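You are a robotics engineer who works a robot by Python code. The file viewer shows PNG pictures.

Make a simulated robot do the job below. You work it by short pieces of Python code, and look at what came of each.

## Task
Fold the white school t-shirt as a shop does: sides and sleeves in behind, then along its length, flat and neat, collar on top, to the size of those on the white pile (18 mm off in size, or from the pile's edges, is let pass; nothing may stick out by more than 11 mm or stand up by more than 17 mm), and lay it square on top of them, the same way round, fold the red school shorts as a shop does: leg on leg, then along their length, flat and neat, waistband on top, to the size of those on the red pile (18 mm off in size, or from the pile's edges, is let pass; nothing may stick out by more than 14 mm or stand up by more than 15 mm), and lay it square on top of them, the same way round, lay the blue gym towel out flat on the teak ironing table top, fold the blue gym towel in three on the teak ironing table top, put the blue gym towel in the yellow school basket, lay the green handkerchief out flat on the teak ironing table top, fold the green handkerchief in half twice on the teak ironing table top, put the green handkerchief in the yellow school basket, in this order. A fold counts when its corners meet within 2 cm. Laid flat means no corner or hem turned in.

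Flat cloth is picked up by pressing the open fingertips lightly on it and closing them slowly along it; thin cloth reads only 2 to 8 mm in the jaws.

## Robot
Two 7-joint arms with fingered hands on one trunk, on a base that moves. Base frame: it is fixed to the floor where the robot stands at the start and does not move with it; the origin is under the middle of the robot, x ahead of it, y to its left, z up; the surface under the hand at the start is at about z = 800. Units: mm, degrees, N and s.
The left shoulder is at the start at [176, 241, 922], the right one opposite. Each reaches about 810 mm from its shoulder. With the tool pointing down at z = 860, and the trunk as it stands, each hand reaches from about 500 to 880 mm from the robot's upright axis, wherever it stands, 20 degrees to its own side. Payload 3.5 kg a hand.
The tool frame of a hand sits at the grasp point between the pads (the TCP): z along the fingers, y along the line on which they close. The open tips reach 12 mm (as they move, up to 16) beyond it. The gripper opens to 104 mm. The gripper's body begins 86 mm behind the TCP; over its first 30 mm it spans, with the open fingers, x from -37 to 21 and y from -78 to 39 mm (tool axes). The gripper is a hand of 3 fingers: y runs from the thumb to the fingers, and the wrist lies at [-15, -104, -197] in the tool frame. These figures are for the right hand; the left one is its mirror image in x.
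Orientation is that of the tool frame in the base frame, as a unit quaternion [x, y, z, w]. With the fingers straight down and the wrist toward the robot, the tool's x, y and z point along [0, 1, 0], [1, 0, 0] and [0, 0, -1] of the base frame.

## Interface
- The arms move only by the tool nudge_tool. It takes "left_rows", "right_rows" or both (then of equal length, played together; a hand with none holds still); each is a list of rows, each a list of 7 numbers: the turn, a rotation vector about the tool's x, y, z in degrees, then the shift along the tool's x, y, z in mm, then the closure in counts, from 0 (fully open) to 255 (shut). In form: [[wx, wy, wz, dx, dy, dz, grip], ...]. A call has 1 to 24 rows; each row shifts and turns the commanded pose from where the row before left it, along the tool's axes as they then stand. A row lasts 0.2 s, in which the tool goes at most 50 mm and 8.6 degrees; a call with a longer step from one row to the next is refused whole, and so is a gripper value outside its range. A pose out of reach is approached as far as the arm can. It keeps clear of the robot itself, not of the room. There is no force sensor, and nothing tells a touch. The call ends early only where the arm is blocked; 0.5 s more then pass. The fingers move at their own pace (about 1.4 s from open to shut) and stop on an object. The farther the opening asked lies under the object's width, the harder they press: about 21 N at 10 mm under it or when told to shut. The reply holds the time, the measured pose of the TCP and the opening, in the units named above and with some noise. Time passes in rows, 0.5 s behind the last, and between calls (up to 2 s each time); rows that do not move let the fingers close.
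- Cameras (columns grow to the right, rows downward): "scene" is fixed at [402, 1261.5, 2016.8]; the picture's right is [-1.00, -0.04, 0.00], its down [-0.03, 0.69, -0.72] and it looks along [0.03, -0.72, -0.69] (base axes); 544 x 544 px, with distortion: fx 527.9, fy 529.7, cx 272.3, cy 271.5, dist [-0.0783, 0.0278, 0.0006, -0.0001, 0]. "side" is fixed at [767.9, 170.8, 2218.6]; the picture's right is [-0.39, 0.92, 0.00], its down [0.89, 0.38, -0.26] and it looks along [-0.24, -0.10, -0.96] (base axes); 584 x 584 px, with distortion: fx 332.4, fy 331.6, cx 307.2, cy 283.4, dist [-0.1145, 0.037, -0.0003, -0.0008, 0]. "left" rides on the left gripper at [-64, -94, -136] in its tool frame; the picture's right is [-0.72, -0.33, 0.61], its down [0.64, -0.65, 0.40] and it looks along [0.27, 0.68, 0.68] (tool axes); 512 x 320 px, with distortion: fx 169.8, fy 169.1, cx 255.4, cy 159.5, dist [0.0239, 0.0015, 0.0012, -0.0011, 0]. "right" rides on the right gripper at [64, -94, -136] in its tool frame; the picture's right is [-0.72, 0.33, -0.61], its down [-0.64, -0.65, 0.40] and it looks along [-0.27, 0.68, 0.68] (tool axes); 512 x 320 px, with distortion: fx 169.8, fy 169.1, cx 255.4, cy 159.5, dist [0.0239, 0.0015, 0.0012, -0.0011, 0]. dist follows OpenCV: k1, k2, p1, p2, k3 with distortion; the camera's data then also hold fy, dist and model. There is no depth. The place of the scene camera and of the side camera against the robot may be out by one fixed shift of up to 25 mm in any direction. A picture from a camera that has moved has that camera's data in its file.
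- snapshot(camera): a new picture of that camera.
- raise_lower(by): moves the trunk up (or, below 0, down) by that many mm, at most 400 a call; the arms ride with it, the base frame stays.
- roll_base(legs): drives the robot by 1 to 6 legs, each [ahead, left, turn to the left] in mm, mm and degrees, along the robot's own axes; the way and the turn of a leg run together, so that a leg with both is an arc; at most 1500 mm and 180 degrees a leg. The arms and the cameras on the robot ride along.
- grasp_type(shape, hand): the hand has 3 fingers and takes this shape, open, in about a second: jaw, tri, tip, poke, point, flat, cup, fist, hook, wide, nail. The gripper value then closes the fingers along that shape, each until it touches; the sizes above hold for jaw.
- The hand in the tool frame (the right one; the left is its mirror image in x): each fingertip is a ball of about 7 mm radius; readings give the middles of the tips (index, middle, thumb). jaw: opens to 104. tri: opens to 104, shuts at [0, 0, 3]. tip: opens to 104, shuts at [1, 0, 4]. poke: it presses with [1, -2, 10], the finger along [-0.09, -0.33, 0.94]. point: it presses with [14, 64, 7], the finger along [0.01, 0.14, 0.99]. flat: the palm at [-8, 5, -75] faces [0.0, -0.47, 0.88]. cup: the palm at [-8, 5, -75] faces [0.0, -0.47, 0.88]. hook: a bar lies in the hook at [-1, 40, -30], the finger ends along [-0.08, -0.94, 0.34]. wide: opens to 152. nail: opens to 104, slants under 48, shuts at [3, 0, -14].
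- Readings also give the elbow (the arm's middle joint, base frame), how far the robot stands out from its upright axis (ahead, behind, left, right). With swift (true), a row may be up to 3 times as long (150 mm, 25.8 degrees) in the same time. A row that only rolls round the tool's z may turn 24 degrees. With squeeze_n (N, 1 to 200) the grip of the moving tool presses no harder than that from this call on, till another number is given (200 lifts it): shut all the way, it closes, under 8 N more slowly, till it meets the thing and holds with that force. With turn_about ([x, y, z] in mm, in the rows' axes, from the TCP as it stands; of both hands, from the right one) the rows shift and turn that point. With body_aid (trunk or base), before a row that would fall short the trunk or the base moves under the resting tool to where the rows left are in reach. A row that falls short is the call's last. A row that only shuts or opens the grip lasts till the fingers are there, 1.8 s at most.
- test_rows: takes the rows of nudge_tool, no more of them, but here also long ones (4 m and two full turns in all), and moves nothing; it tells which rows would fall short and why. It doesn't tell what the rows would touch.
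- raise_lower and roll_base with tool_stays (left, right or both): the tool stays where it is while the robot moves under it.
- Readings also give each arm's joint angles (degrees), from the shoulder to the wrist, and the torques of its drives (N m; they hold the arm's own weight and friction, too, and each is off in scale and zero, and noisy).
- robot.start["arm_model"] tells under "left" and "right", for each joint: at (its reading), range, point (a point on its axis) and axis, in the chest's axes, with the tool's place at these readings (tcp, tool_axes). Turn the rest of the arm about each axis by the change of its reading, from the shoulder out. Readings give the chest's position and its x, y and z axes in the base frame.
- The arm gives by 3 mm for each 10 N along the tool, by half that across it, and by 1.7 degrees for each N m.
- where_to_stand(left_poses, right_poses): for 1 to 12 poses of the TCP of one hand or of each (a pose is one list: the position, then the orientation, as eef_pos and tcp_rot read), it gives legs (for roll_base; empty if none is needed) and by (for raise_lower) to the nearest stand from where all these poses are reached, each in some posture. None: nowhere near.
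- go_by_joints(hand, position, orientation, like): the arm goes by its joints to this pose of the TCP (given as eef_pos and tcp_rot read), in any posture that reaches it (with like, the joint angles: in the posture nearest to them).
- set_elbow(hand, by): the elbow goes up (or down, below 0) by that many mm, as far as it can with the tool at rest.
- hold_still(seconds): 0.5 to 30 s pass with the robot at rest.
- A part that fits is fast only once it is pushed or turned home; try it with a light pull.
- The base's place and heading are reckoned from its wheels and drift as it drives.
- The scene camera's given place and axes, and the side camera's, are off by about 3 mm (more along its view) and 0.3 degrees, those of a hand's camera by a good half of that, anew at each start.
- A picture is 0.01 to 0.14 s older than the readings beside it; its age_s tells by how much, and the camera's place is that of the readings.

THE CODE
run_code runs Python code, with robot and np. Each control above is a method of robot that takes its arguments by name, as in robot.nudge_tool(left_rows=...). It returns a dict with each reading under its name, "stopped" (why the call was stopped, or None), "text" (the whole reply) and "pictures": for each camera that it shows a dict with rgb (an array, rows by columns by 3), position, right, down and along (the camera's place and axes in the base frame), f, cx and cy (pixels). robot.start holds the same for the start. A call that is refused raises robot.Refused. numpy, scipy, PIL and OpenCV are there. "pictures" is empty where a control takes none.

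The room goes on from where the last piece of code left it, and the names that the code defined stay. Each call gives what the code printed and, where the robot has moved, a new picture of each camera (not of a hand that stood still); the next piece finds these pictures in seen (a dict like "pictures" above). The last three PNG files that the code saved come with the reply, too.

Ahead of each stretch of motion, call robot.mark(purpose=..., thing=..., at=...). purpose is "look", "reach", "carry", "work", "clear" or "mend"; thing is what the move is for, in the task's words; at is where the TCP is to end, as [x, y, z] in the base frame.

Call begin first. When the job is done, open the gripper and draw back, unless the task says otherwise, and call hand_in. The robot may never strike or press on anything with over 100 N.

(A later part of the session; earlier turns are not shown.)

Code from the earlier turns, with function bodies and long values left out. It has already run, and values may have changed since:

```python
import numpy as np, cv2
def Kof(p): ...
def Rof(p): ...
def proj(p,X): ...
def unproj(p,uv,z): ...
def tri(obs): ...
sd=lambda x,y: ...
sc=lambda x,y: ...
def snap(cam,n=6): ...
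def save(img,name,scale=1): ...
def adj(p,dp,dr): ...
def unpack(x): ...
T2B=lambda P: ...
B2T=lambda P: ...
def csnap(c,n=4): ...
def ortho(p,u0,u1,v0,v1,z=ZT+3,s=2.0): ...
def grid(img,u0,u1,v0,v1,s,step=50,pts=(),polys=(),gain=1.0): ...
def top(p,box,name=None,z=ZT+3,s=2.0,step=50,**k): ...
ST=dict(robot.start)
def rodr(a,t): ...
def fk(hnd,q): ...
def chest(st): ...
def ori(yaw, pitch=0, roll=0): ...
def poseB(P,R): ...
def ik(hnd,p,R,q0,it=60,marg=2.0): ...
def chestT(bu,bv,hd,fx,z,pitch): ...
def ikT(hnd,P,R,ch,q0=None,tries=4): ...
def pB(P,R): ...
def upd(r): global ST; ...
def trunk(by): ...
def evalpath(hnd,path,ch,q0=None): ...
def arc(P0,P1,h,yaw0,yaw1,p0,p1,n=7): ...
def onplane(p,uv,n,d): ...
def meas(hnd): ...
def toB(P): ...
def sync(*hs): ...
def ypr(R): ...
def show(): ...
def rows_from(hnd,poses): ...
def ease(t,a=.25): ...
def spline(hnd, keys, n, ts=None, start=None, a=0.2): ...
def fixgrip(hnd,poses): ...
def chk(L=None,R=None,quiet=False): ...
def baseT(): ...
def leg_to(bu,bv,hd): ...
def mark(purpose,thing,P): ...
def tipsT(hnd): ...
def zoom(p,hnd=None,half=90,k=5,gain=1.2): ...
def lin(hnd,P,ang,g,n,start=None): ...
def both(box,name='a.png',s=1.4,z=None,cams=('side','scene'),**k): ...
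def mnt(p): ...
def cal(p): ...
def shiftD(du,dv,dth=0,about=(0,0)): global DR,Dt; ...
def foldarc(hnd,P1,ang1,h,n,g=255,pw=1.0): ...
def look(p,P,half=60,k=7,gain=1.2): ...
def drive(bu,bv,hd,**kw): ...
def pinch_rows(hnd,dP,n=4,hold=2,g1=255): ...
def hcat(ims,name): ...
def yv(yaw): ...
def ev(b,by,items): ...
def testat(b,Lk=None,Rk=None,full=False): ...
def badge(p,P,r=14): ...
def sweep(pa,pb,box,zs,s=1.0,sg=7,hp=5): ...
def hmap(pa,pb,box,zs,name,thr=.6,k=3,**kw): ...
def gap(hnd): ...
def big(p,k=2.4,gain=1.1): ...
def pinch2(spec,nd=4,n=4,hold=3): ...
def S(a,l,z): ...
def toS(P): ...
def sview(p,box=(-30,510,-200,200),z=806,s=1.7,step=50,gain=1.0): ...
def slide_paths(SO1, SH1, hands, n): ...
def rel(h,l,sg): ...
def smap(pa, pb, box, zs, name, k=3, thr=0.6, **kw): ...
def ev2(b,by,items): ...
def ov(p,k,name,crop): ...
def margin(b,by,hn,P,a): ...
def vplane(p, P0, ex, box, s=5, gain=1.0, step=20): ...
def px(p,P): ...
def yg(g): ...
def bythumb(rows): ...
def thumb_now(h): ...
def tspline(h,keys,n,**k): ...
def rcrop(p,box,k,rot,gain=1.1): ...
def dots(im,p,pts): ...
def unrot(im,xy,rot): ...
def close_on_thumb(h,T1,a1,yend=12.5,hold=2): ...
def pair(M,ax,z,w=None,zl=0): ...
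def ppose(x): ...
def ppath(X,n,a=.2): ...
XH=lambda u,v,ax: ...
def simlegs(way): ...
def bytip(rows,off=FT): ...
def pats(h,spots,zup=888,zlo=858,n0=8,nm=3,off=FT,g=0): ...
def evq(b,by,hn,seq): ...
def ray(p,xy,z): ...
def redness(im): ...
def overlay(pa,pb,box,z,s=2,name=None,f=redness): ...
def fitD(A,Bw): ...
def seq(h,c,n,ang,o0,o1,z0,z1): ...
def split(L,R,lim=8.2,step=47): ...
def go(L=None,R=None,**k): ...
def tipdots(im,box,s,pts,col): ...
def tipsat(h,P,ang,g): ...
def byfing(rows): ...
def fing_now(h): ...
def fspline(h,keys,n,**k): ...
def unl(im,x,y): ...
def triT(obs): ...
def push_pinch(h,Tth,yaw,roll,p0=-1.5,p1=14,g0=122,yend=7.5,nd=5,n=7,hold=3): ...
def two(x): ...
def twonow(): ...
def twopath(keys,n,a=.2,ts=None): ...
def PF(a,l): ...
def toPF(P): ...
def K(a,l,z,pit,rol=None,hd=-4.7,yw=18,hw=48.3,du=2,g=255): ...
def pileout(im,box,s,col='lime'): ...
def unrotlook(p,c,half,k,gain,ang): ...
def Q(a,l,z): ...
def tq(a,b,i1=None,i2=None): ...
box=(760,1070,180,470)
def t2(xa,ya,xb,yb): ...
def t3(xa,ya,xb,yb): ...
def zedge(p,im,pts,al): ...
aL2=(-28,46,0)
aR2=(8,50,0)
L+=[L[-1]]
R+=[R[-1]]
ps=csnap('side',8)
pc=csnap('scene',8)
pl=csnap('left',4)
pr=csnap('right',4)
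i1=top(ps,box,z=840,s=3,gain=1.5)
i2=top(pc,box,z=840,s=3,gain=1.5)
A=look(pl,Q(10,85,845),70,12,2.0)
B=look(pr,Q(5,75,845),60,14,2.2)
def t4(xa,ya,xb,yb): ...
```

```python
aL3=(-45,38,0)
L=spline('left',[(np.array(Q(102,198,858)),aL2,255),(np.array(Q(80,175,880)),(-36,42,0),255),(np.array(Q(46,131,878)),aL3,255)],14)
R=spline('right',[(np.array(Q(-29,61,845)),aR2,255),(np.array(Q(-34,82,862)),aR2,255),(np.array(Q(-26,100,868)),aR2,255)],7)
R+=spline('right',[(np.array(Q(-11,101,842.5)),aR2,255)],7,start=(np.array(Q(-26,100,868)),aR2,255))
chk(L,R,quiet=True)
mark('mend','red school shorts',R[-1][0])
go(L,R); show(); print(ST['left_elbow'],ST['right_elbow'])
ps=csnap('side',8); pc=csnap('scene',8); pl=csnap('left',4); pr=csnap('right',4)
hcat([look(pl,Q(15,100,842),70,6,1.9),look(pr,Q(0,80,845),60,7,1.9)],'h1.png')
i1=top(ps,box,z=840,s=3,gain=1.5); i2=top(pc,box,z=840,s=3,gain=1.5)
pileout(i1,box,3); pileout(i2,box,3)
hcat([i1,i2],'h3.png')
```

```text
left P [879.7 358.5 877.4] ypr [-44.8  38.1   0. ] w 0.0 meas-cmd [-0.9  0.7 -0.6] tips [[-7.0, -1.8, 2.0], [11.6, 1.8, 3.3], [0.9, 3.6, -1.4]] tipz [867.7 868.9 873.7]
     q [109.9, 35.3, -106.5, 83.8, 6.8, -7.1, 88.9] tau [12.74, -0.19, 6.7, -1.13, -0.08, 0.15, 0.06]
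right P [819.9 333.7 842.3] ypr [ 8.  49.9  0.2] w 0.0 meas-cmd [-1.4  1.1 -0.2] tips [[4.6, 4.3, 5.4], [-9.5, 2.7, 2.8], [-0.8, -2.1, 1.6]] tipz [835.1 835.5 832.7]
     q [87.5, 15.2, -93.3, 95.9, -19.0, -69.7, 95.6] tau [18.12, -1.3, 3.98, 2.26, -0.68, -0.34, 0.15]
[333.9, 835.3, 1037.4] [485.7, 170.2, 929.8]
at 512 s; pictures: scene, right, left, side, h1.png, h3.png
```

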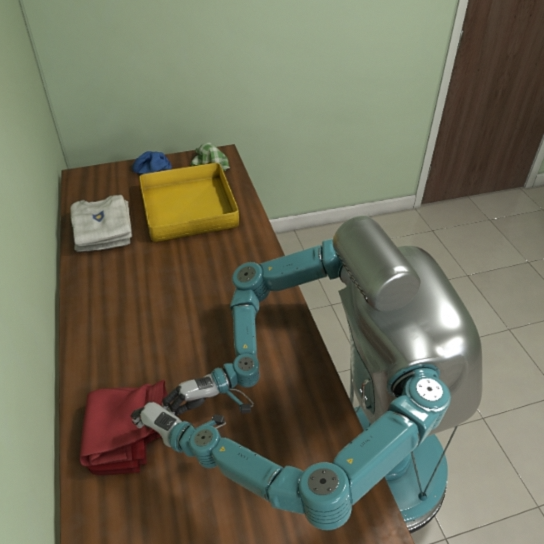

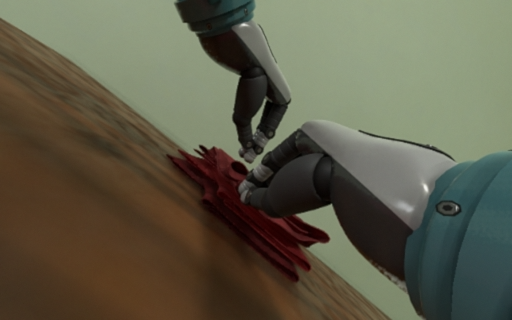

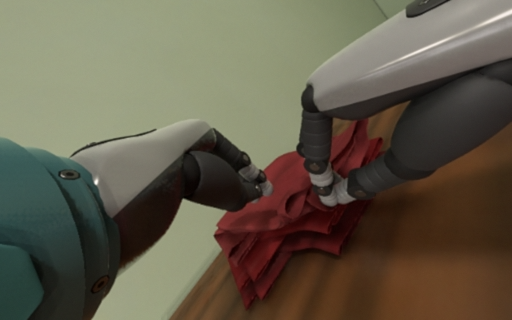

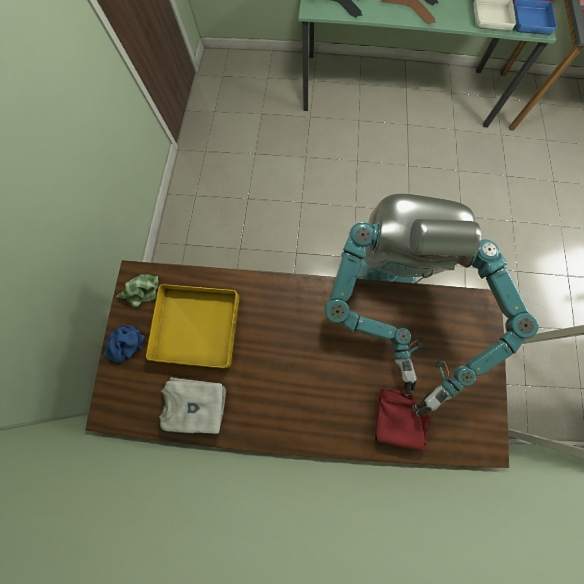

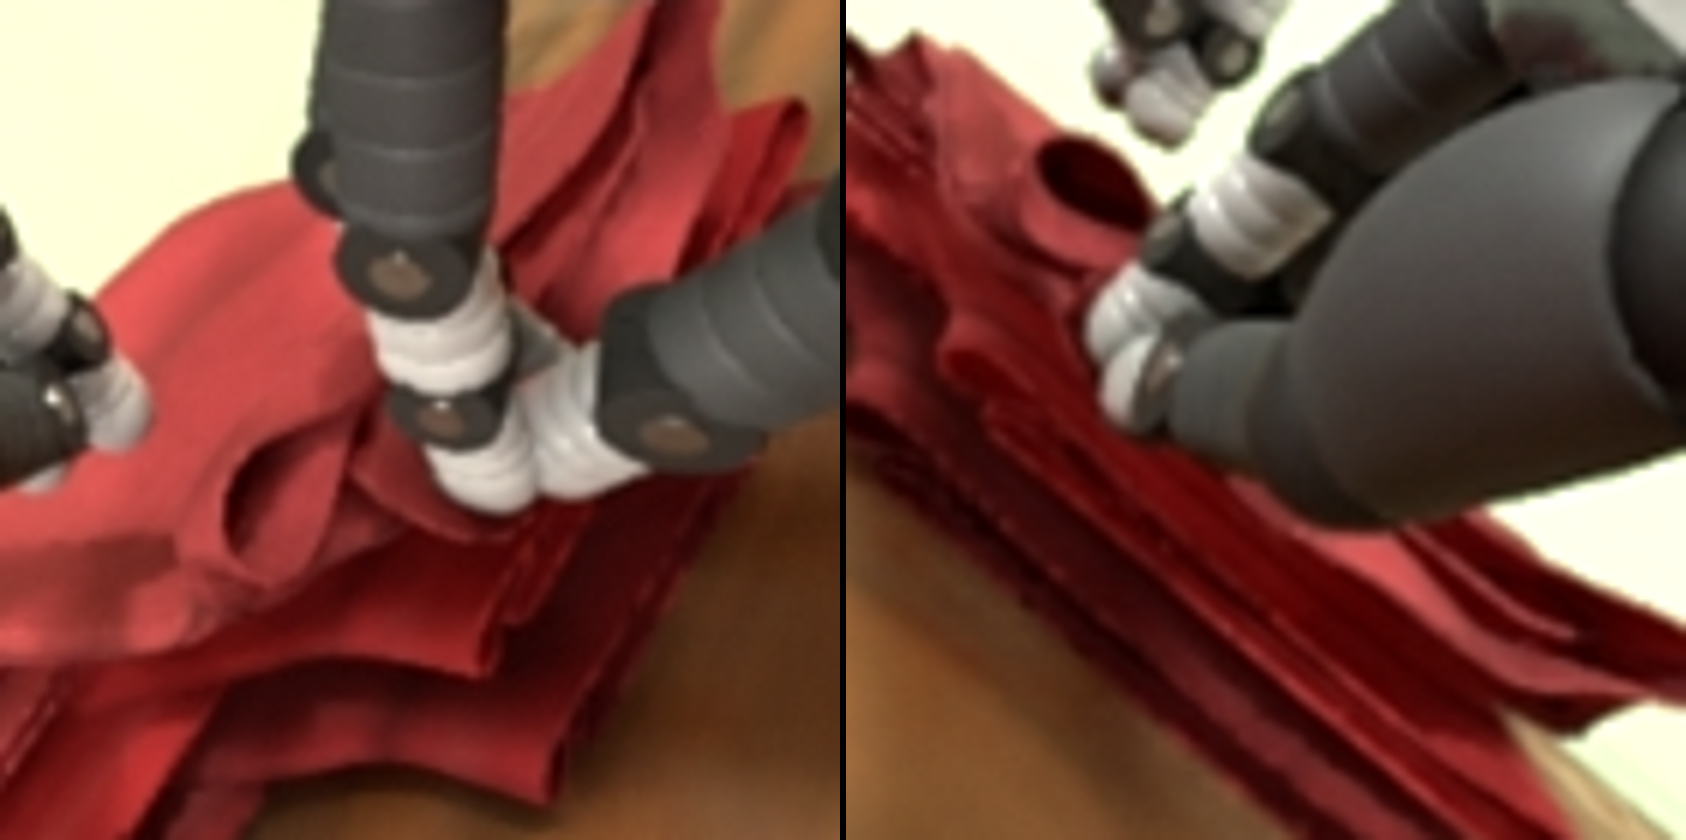

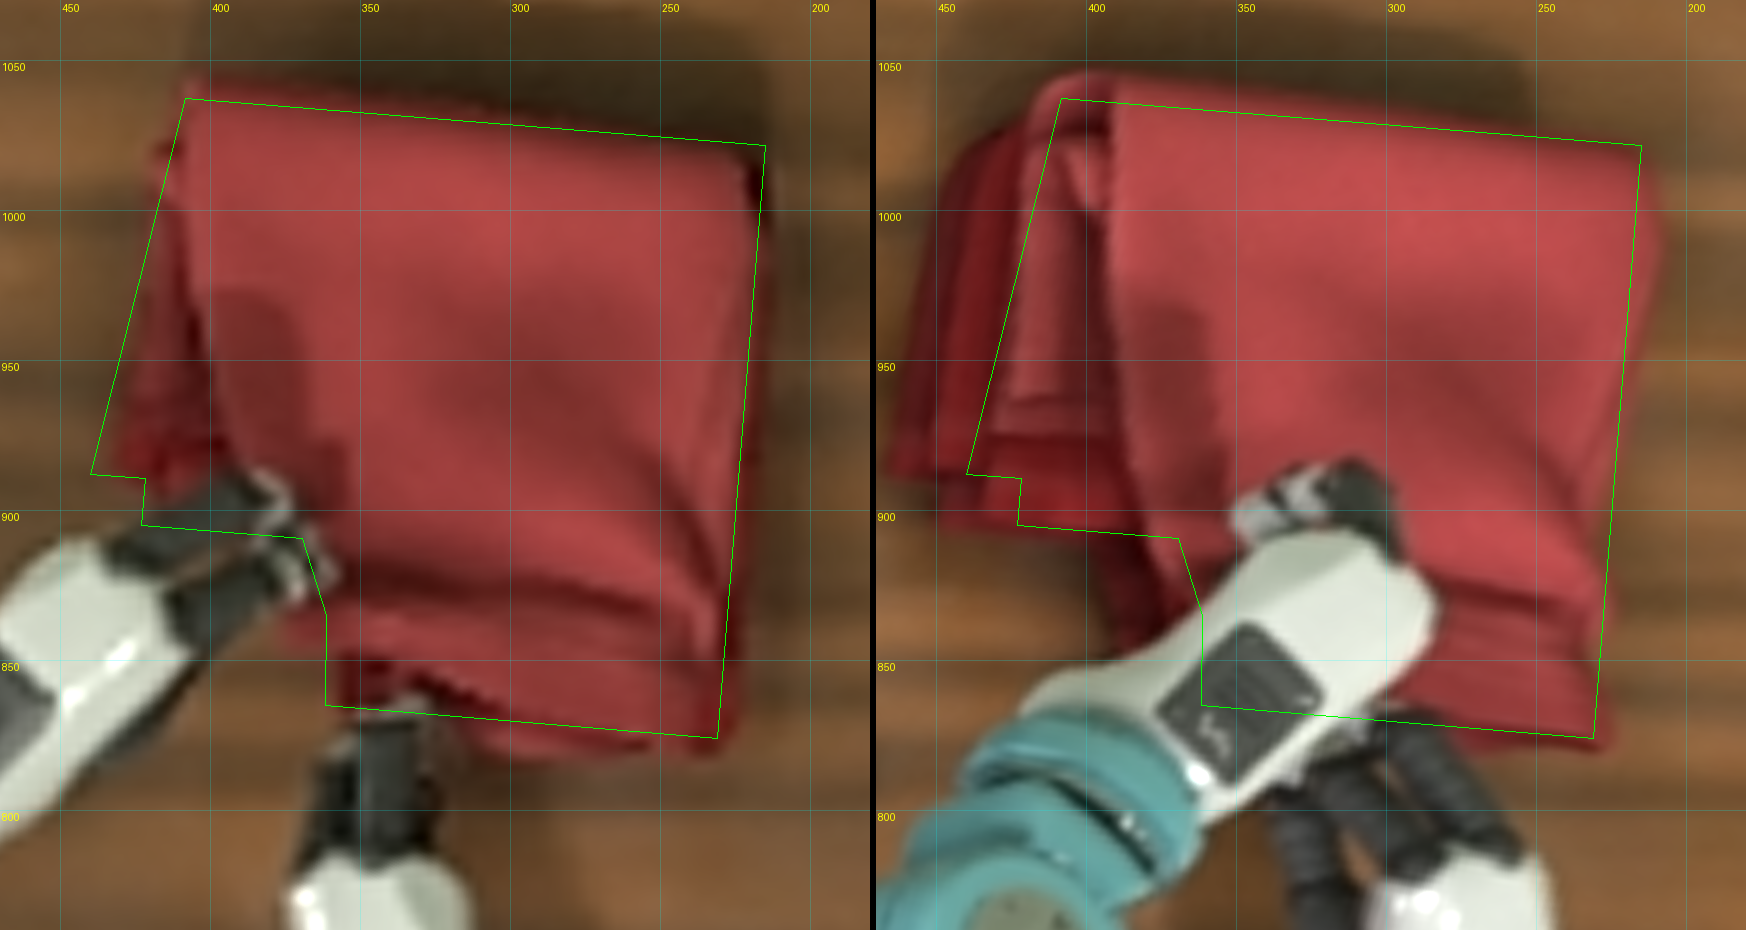

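```python
L=spline('left',[(np.array(Q(47,131,860)),aL3,255),(np.array(Q(47,131,841)),aL3,255)],6)
L+= [L[-1]]
L+=spline('left',[(np.array(Q(35,124,841)),aL3,255)],5,start=(np.array(Q(47,131,841)),aL3,255))
L+=[L[-1]]
R=spline('right',[(np.array(Q(-5,101,842)),aR2,255)],3)
R+=[R[-1]]*(len(L)-len(R))
chk(L,R,quiet=True)
mark('mend','red school shorts',L[-1][0])
go(L,R); show(); print(ST['left_elbow'],ST['right_elbow'])
ps=csnap('side',8); pc=csnap('scene',8); pl=csnap('left',4); pr=csnap('right',4)
hcat([look(pl,Q(15,100,842),70,6,1.9),look(pr,Q(0,80,845),60,7,1.9)],'h1.png')
i1=top(ps,box,z=840,s=3,gain=1.5); i2=top(pc,box,z=840,s=3,gain=1.5)
pileout(i1,box,3); pileout(i2,box,3)
hcat([i1,i2],'h3.png')
```

```text
left P [869.6 352.2 843.4] ypr [-44.6  38.3   0.3] w 0.0 meas-cmd [0.6 0.5 2.4] tips [[-6.0, -3.1, 2.6], [12.7, 1.2, 3.2], [2.4, 3.6, -1.2]] tipz [832.4 834.7 839.6]
     q [101.4, 35.7, -100.0, 84.8, 2.5, -9.6, 86.0] tau [9.43, -0.37, 4.75, 1.75, 0.11, 0.55, 0.08]
right P [827.8 334.2 841.6] ypr [ 8.  49.9  0.2] w 0.0 meas-cmd [ 0.5  2.1 -0.4] tips [[4.6, 4.3, 5.4], [-9.6, 0.8, 2.9], [-0.8, -2.1, 1.6]] tipz [834.4 833.3 832. ]
     q [88.2, 14.7, -94.1, 94.1, -18.7, -68.7, 96.7] tau [19.03, -1.25, 4.09, 1.9, -0.67, -0.24, 0.19]
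[331.4, 836.6, 1000.5] [488.0, 173.0, 935.0]
at 515 s; pictures: scene, right, left, side, h1.png, h3.png
```

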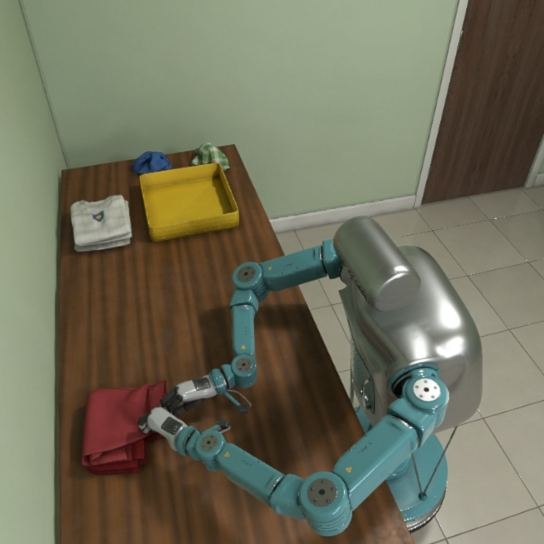

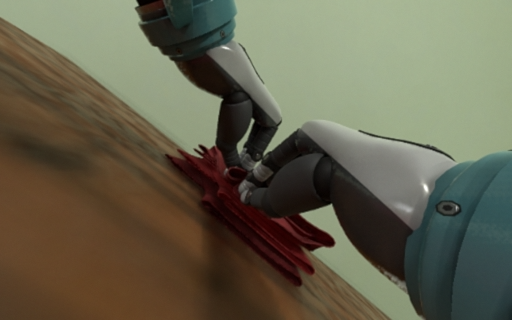

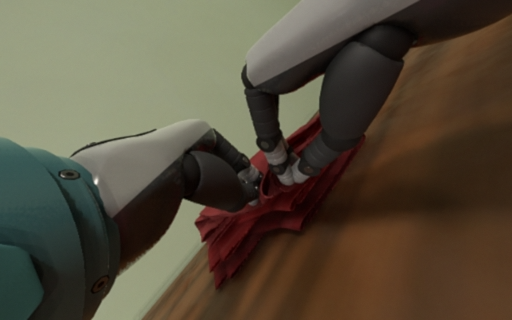

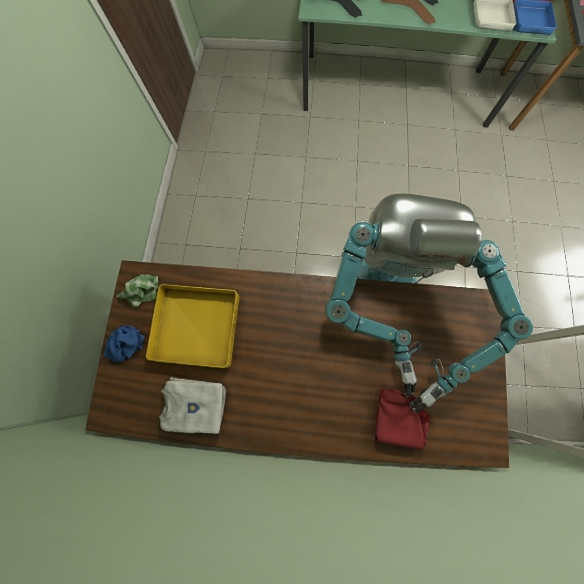

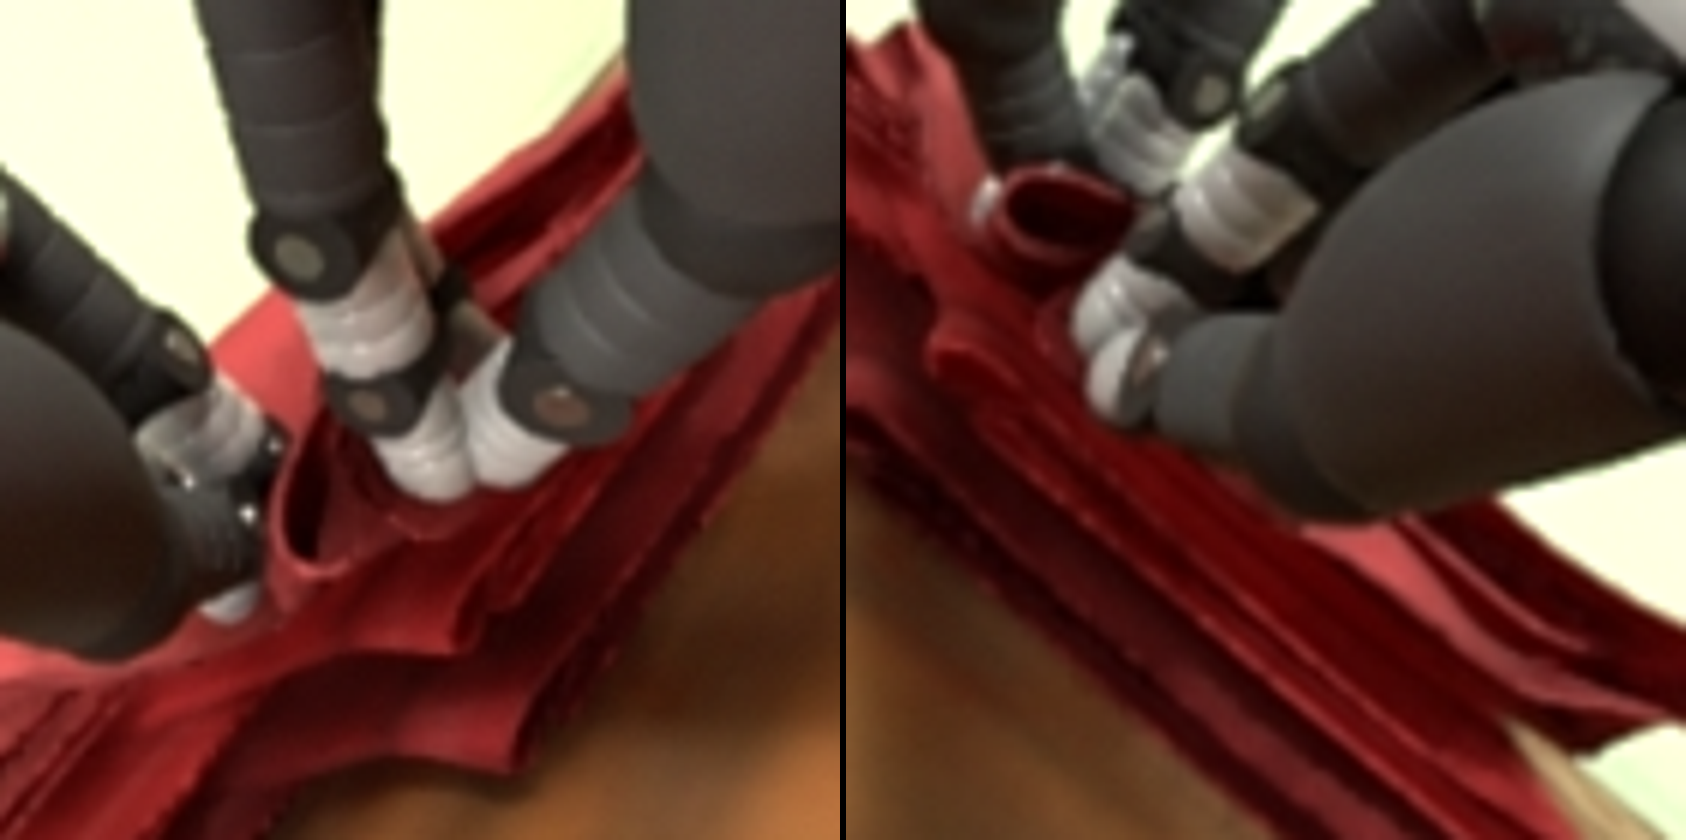

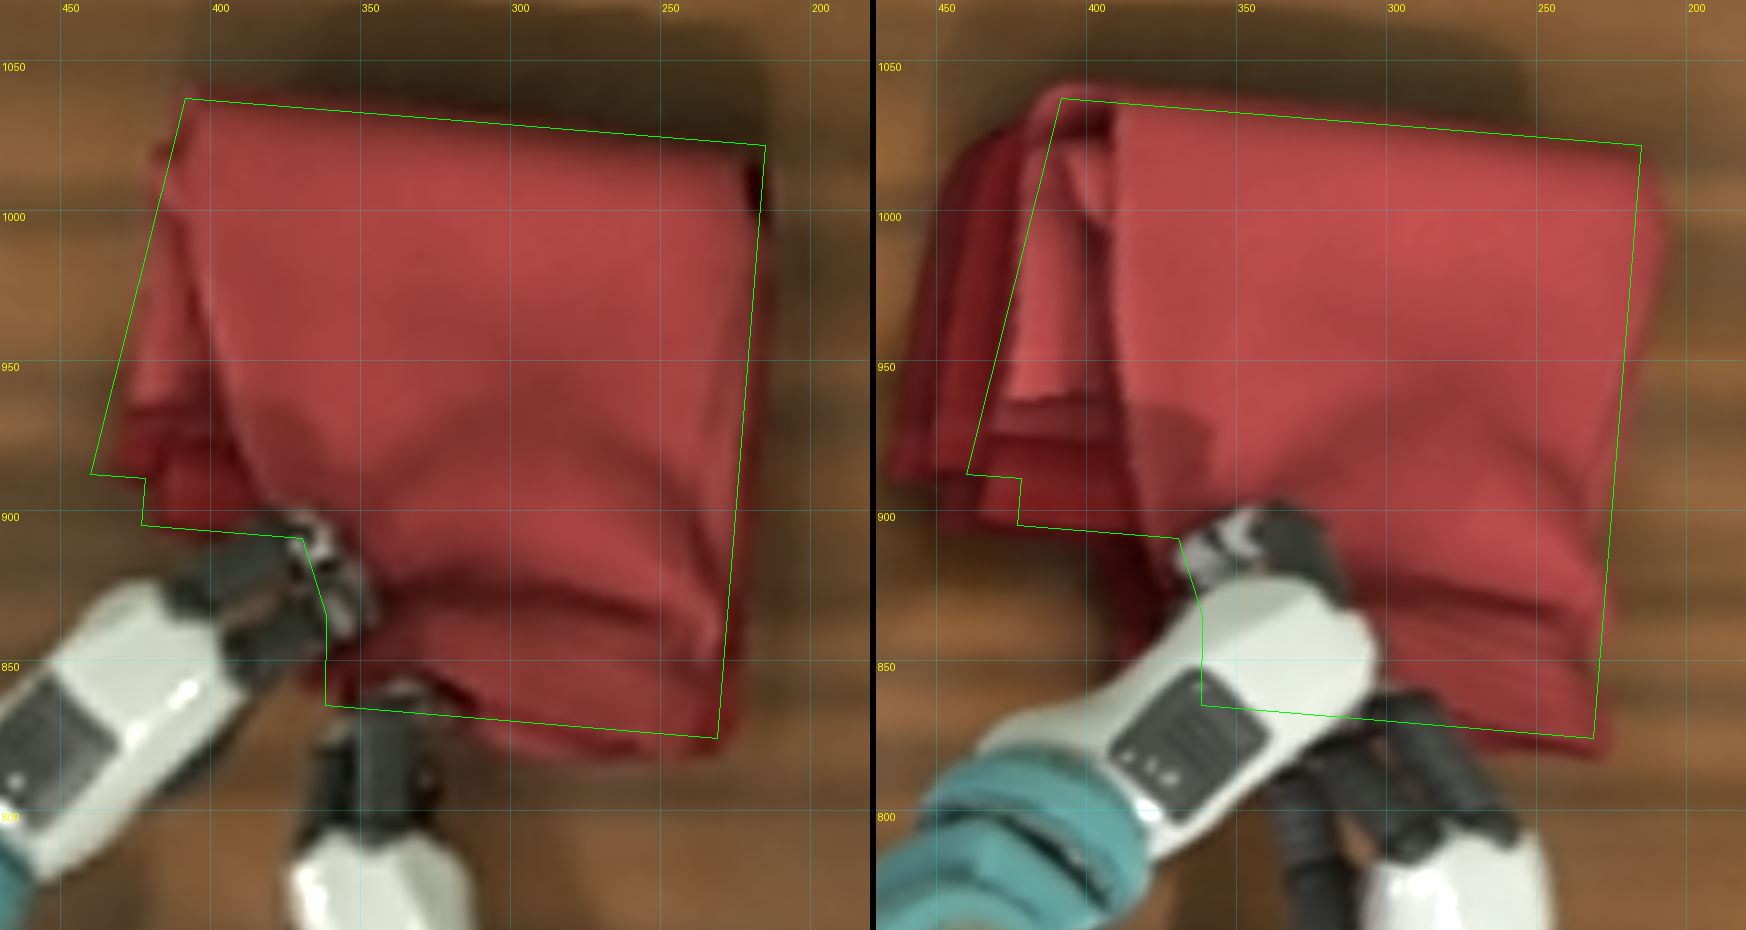

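```python
R=spline('right',[(np.array(Q(-20,100,846)),aR2,255),(np.array(Q(-35,78,849)),aR2,255),(np.array(Q(-31,54,848)),aR2,255)],7)
R+=spline('right',[(np.array(Q(-13,54,842.5)),aR2,255)],5,start=(np.array(Q(-31,54,848)),aR2,255))
R+=spline('right',[(np.array(Q(-28,50,848)),aR2,255),(np.array(Q(-33,30,856)),aR2,255),(np.array(Q(-27,20,857)),aR2,255)],6,start=(np.array(Q(-13,54,842.5)),aR2,255))
R+=spline('right',[(np.array(Q(-13,20,843.5)),aR2,255)],5,start=(np.array(Q(-27,20,857)),aR2,255))
chk(None,R,quiet=True)
mark('mend','red school shorts',R[-1][0])
go(None,R); show(); print(ST['left_elbow'],ST['right_elbow'])
ps=csnap('side',8); pc=csnap('scene',8); pl=csnap('left',4); pr=csnap('right',4)
hcat([look(pl,Q(10,70,842),70,6,1.9),look(pr,Q(0,70,845),60,7,1.9)],'h1.png')
i1=top(ps,box,z=840,s=3,gain=1.5); i2=top(pc,box,z=840,s=3,gain=1.5)
pileout(i1,box,3); pileout(i2,box,3)
hcat([i1,i2],'h3.png')
```

```text
left P [869.2 352.  843.4] ypr [-44.6  38.3   0.3] w 0.0 meas-cmd [0.2 0.3 2.4] tips [[-6.0, -3.1, 2.6], [13.1, 0.7, 3.8], [2.4, 3.6, -1.2]] tipz [832.4 833.9 839.6]
     q [101.5, 35.7, -100.1, 84.9, 2.6, -9.6, 86.0] tau [9.71, -0.36, 4.36, 0.86, 0.02, 0.43, 0.14]
right P [811.7 252.1 843.9] ypr [ 8.  49.9  0.2] w 0.0 meas-cmd [-1.   0.1  0.4] tips [[4.6, 4.3, 5.4], [-9.7, 1.3, 3.0], [-0.8, -2.1, 1.6]] tipz [836.7 835.9 834.3]
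     q [88.5, 29.9, -94.5, 106.2, -20.2, -65.7, 98.1] tau [17.45, 0.02, 4.07, 2.15, -0.71, -0.16, 0.24]
[331.4, 836.6, 1000.5] [480.0, 91.8, 940.9]
at 523 s; pictures: scene, right, side, h1.png, h3.png
```

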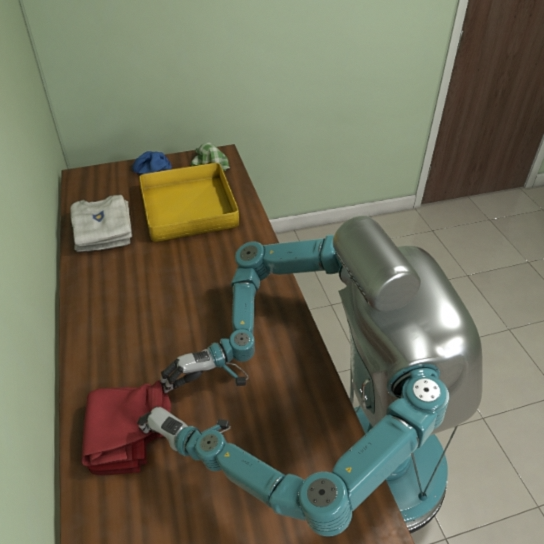

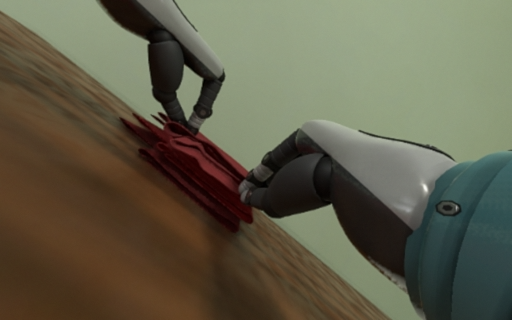

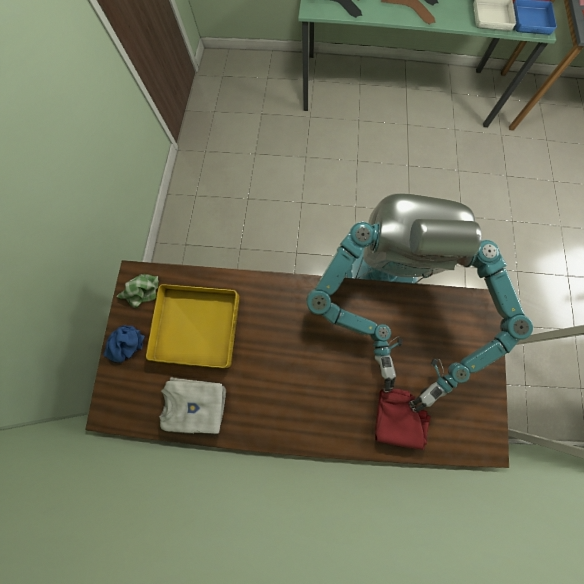

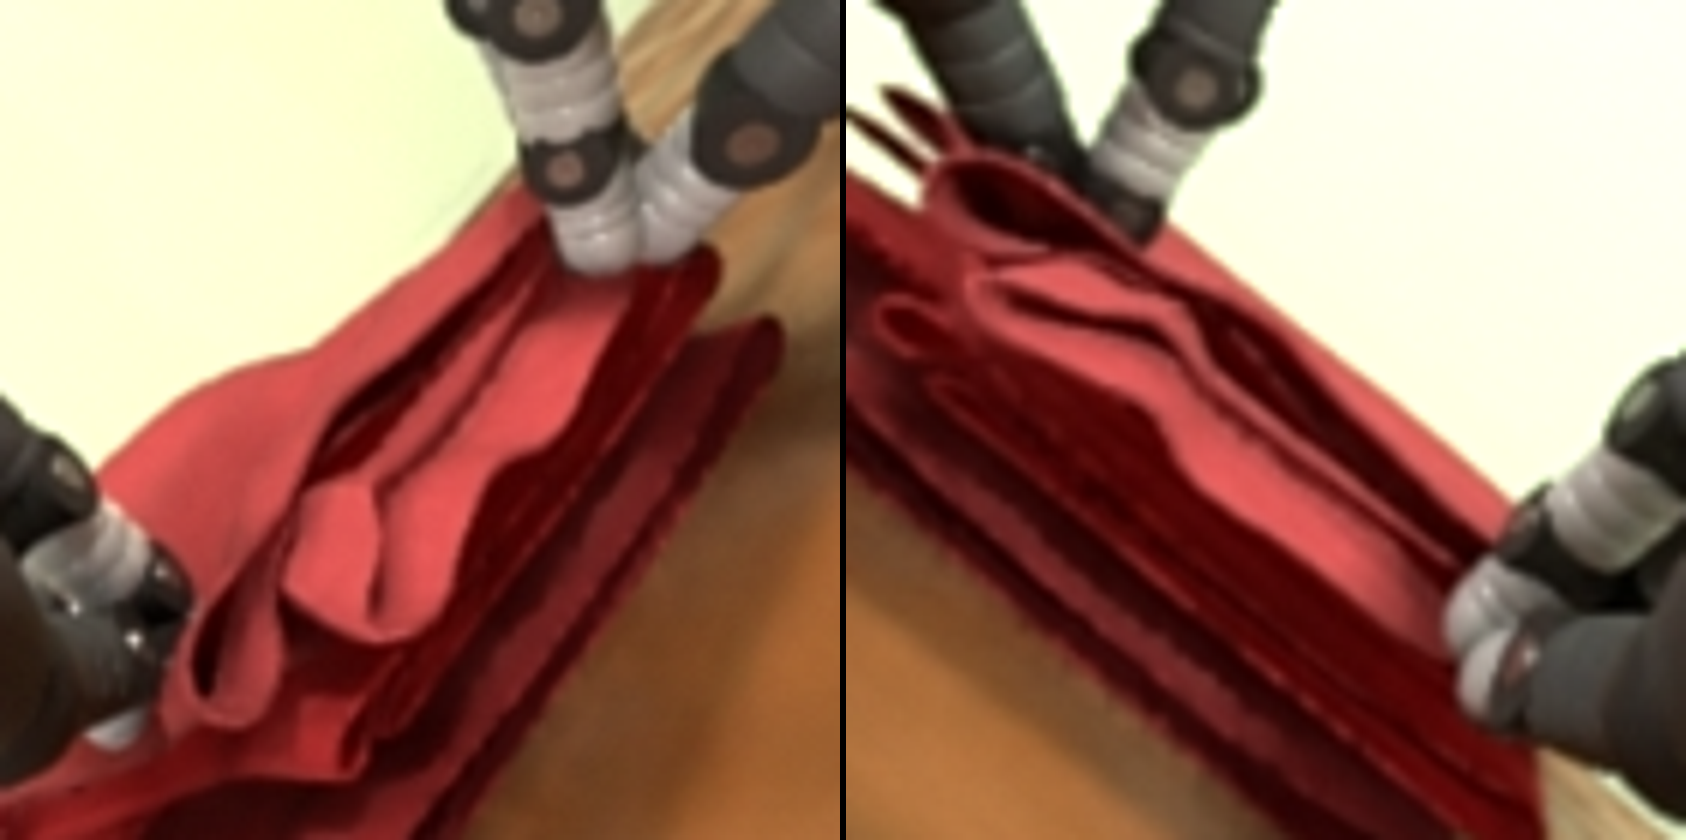

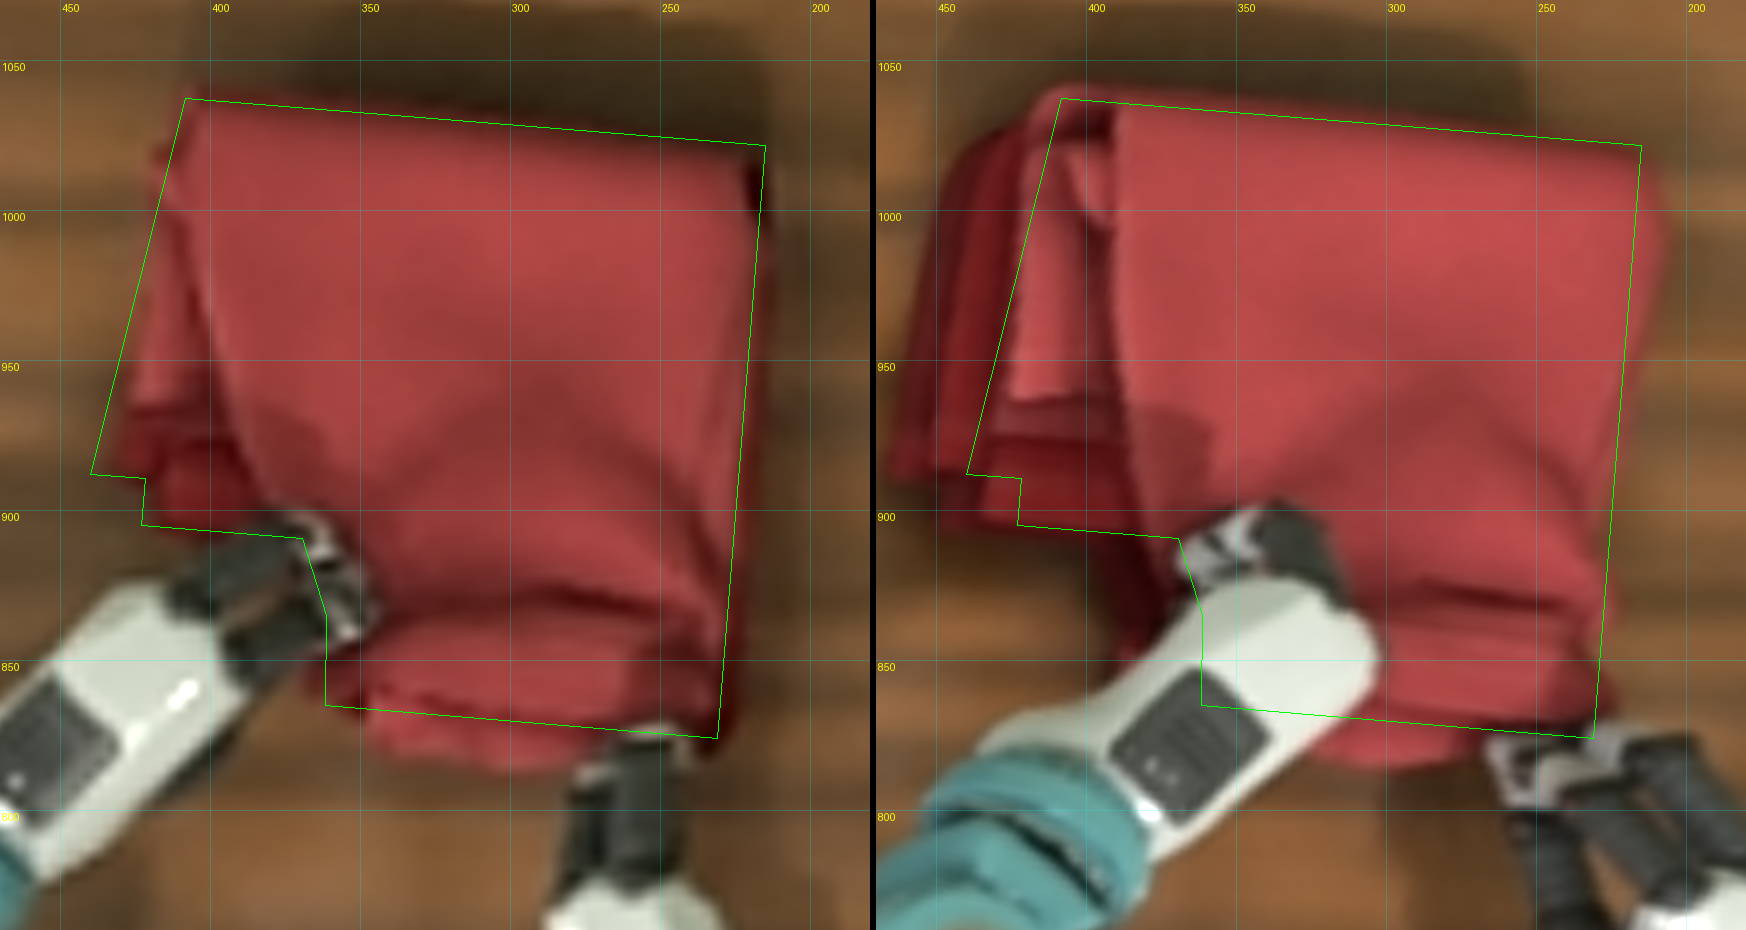

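```python
A=look(pl,Q(10,70,842),70,6,1.9); B=look(pr,Q(0,70,845),60,7,1.9); W=846
def rayT(p,xy):
    o=np.array(B2T(p['position']),float).ravel()
    for dz in (-20,20):
        q=np.r_[np.array(ray(p,xy,o[2]+dz)).ravel()[:2],o[2]+dz]; d=(q-o)/np.linalg.norm(q-o)
        al=np.array(B2T(np.array(p['position'])+np.array(p['along'])*100)).ravel()-o
        if d@al>0: return o,d
    return o,-d
def curve3(pa,ima,ptsa,pb,imb,ptsb):
    pb_=np.array(ptsb,float); s=np.r_[0,np.cumsum(np.linalg.norm(np.diff(pb_,axis=0),axis=1))]; ss=np.linspace(0,s[-1],300)
    Bs=[rayT(pb,unl(imb,np.interp(t,s,pb_[:,0]),np.interp(t,s,pb_[:,1]))) for t in ss]; out=[]
    for xy in ptsa:
        o,d=rayT(pa,unl(ima,*xy)); best=None
        for o2,d2 in Bs:
            n=np.cross(d,d2); dist=abs((o2-o)@n)/np.linalg.norm(n); t=np.cross(o2-o,d2)@n/(n@n)
            if best is None or dist<best[0]: best=(dist,o+t*d)
        out.append(np.r_[toPF(best[1][:2]),best[1][2],best[0]].round(1))
    return np.array(out)
print(curve3(pl,A,[(385,642),(440,615),(465,540),(500,468),(550,445),(590,380),(625,295)],pr,B,[(x-W,y) for x,y in [(965,290),(975,315),(1040,352),(1145,405),(1170,455),(1210,497),(1300,565),(1380,625),(1440,660)]]))
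for nm,c in dict(kink=(500,468,1145-W,405),k2=(550,445,1205-W,494),ply3=(375,487,1185-W,318),Icorner=(375,625,975-W,285),Ocorner=(215,720,935-W,180)).items(): print(nm,t4(*c))
top(ps,(790,880,200,400),z=832,s=8,step=10,gain=1.6).save('h1.png')
```

```text
[[-1.100e+00  1.096e+02  8.303e+02  1.000e-01]
 [-1.340e+01  1.073e+02  8.320e+02  1.000e-01]
 [-1.100e+01  9.440e+01  8.342e+02  1.000e-01]
 [ 2.800e+00  6.990e+01  8.302e+02  0.000e+00]
 [-1.240e+01  7.280e+01  8.329e+02  0.000e+00]
 [-1.000e+01  5.580e+01  8.326e+02  0.000e+00]
 [-4.200e+00  3.080e+01  8.338e+02  0.000e+00]]
kink (array([-14.2,  84.1, 837.4]), array([0.5, 0.5]))
k2 (array([ -9.7,  70.2, 831.7]), array([0.2, 0.2]))
ply3 (array([-5.000e-01,  9.210e+01,  8.475e+02]), array([1.8, 1.8]))
Icorner (array([ -9.9, 113.9, 835.5]), array([1.4, 1.4]))
Ocorner (array([  3.7, 134.7, 841. ]), array([0.3, 0.3]))
at 523 s; pictures: h1.png
```

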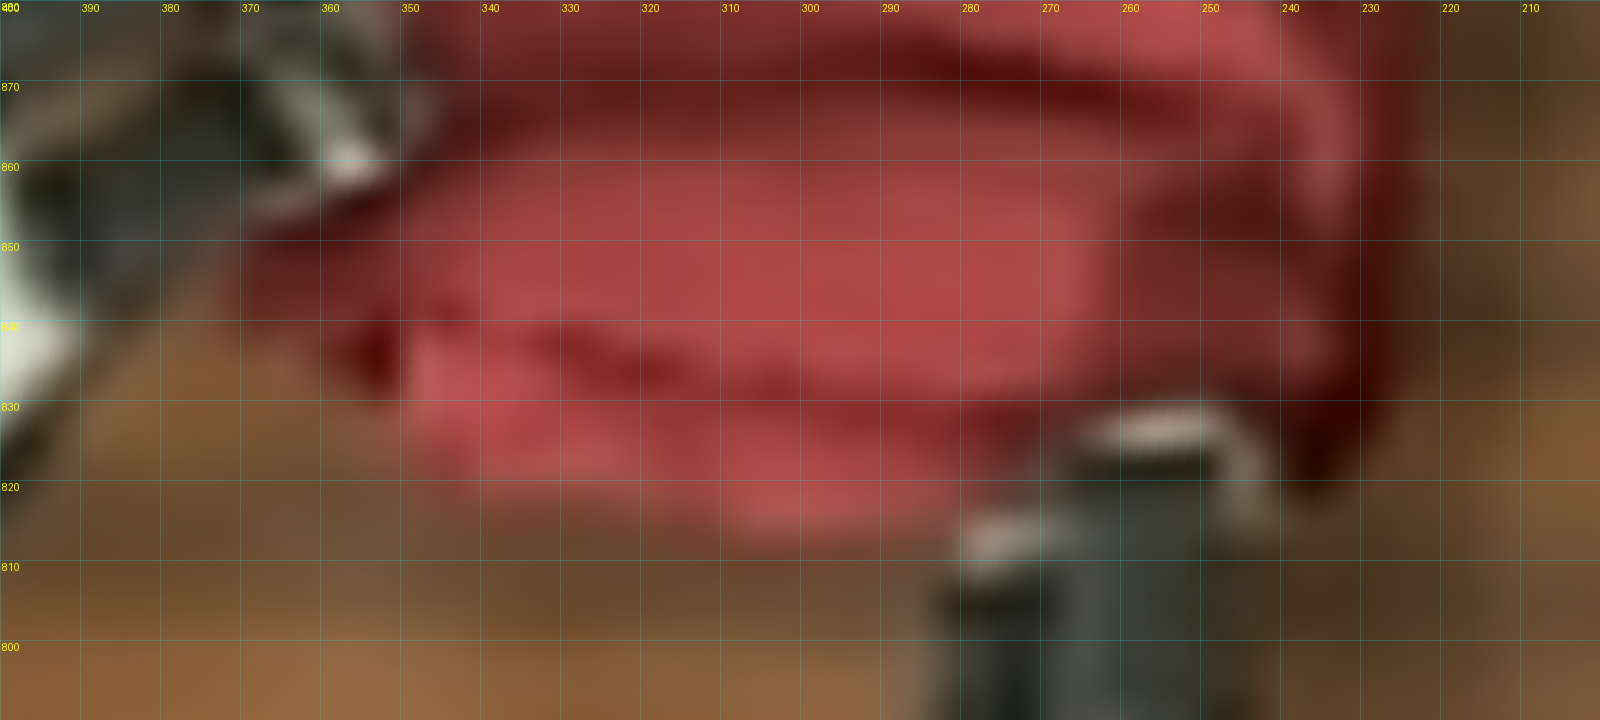

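```python
R=spline('right',[(np.array(Q(-30,23,845)),aR2,255),(np.array(Q(-39,58,839)),aR2,255),(np.array(Q(-33,86,835)),aR2,255)],8)
R+=spline('right',[(np.array(Q(-10,86,835)),aR2,255)],7,start=(np.array(Q(-33,86,835)),aR2,255))
L=spline('left',[(np.array(Q(36,126,868)),aL3,255),(np.array(Q(40,165,892)),(-42,38,0),200)],8)
L+=[L[-1]]*(len(R)-len(L))
chk(L,R,quiet=True)
mark('mend','red school shorts',R[-1][0])
go(L,R); show(); print(ST['left_elbow'],ST['right_elbow'])
ps=csnap('side',8); pc=csnap('scene',8); pl=csnap('left',4); pr=csnap('right',4)
hcat([look(pl,Q(10,90,842),70,6,1.9),look(pr,Q(0,80,845),60,7,1.9)],'h1.png')
i1=top(ps,box,z=840,s=3,gain=1.5); i2=top(pc,box,z=840,s=3,gain=1.5)
pileout(i1,box,3); pileout(i2,box,3)
hcat([i1,i2],'h3.png')
```

```text
left P [878.1 393.  891.9] ypr [-42.2  38.   -0.1] w 22.2 meas-cmd [ 0.7  0.9 -0.1] tips [[-5.8, 18.5, 3.8], [11.5, 18.9, 4.1], [-0.6, -18.9, 3.2]] tipz [893.3 893.3 870.7]
     q [113.3, 40.5, -108.3, 88.5, 10.9, -8.7, 86.4] tau [12.39, -0.15, 6.92, -0.84, -0.08, 0.12, 0.1]
right P [820.5 319.3 834.7] ypr [ 8.  49.9  0.2] w 0.0 meas-cmd [-0.6  1.8 -0.3] tips [[4.6, 4.3, 5.4], [-9.7, 1.3, 3.0], [-0.8, -2.1, 1.6]] tipz [827.5 826.7 825.1]
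     q [87.0, 17.7, -94.0, 97.2, -20.1, -68.8, 96.9] tau [19.09, -0.78, 4.1, 2.12, -0.7, -0.14, 0.24]
[315.7, 852.5, 1048.8] [486.9, 153.5, 925.0]
at 529 s; pictures: scene, right, left, side, h1.png, h3.png
```

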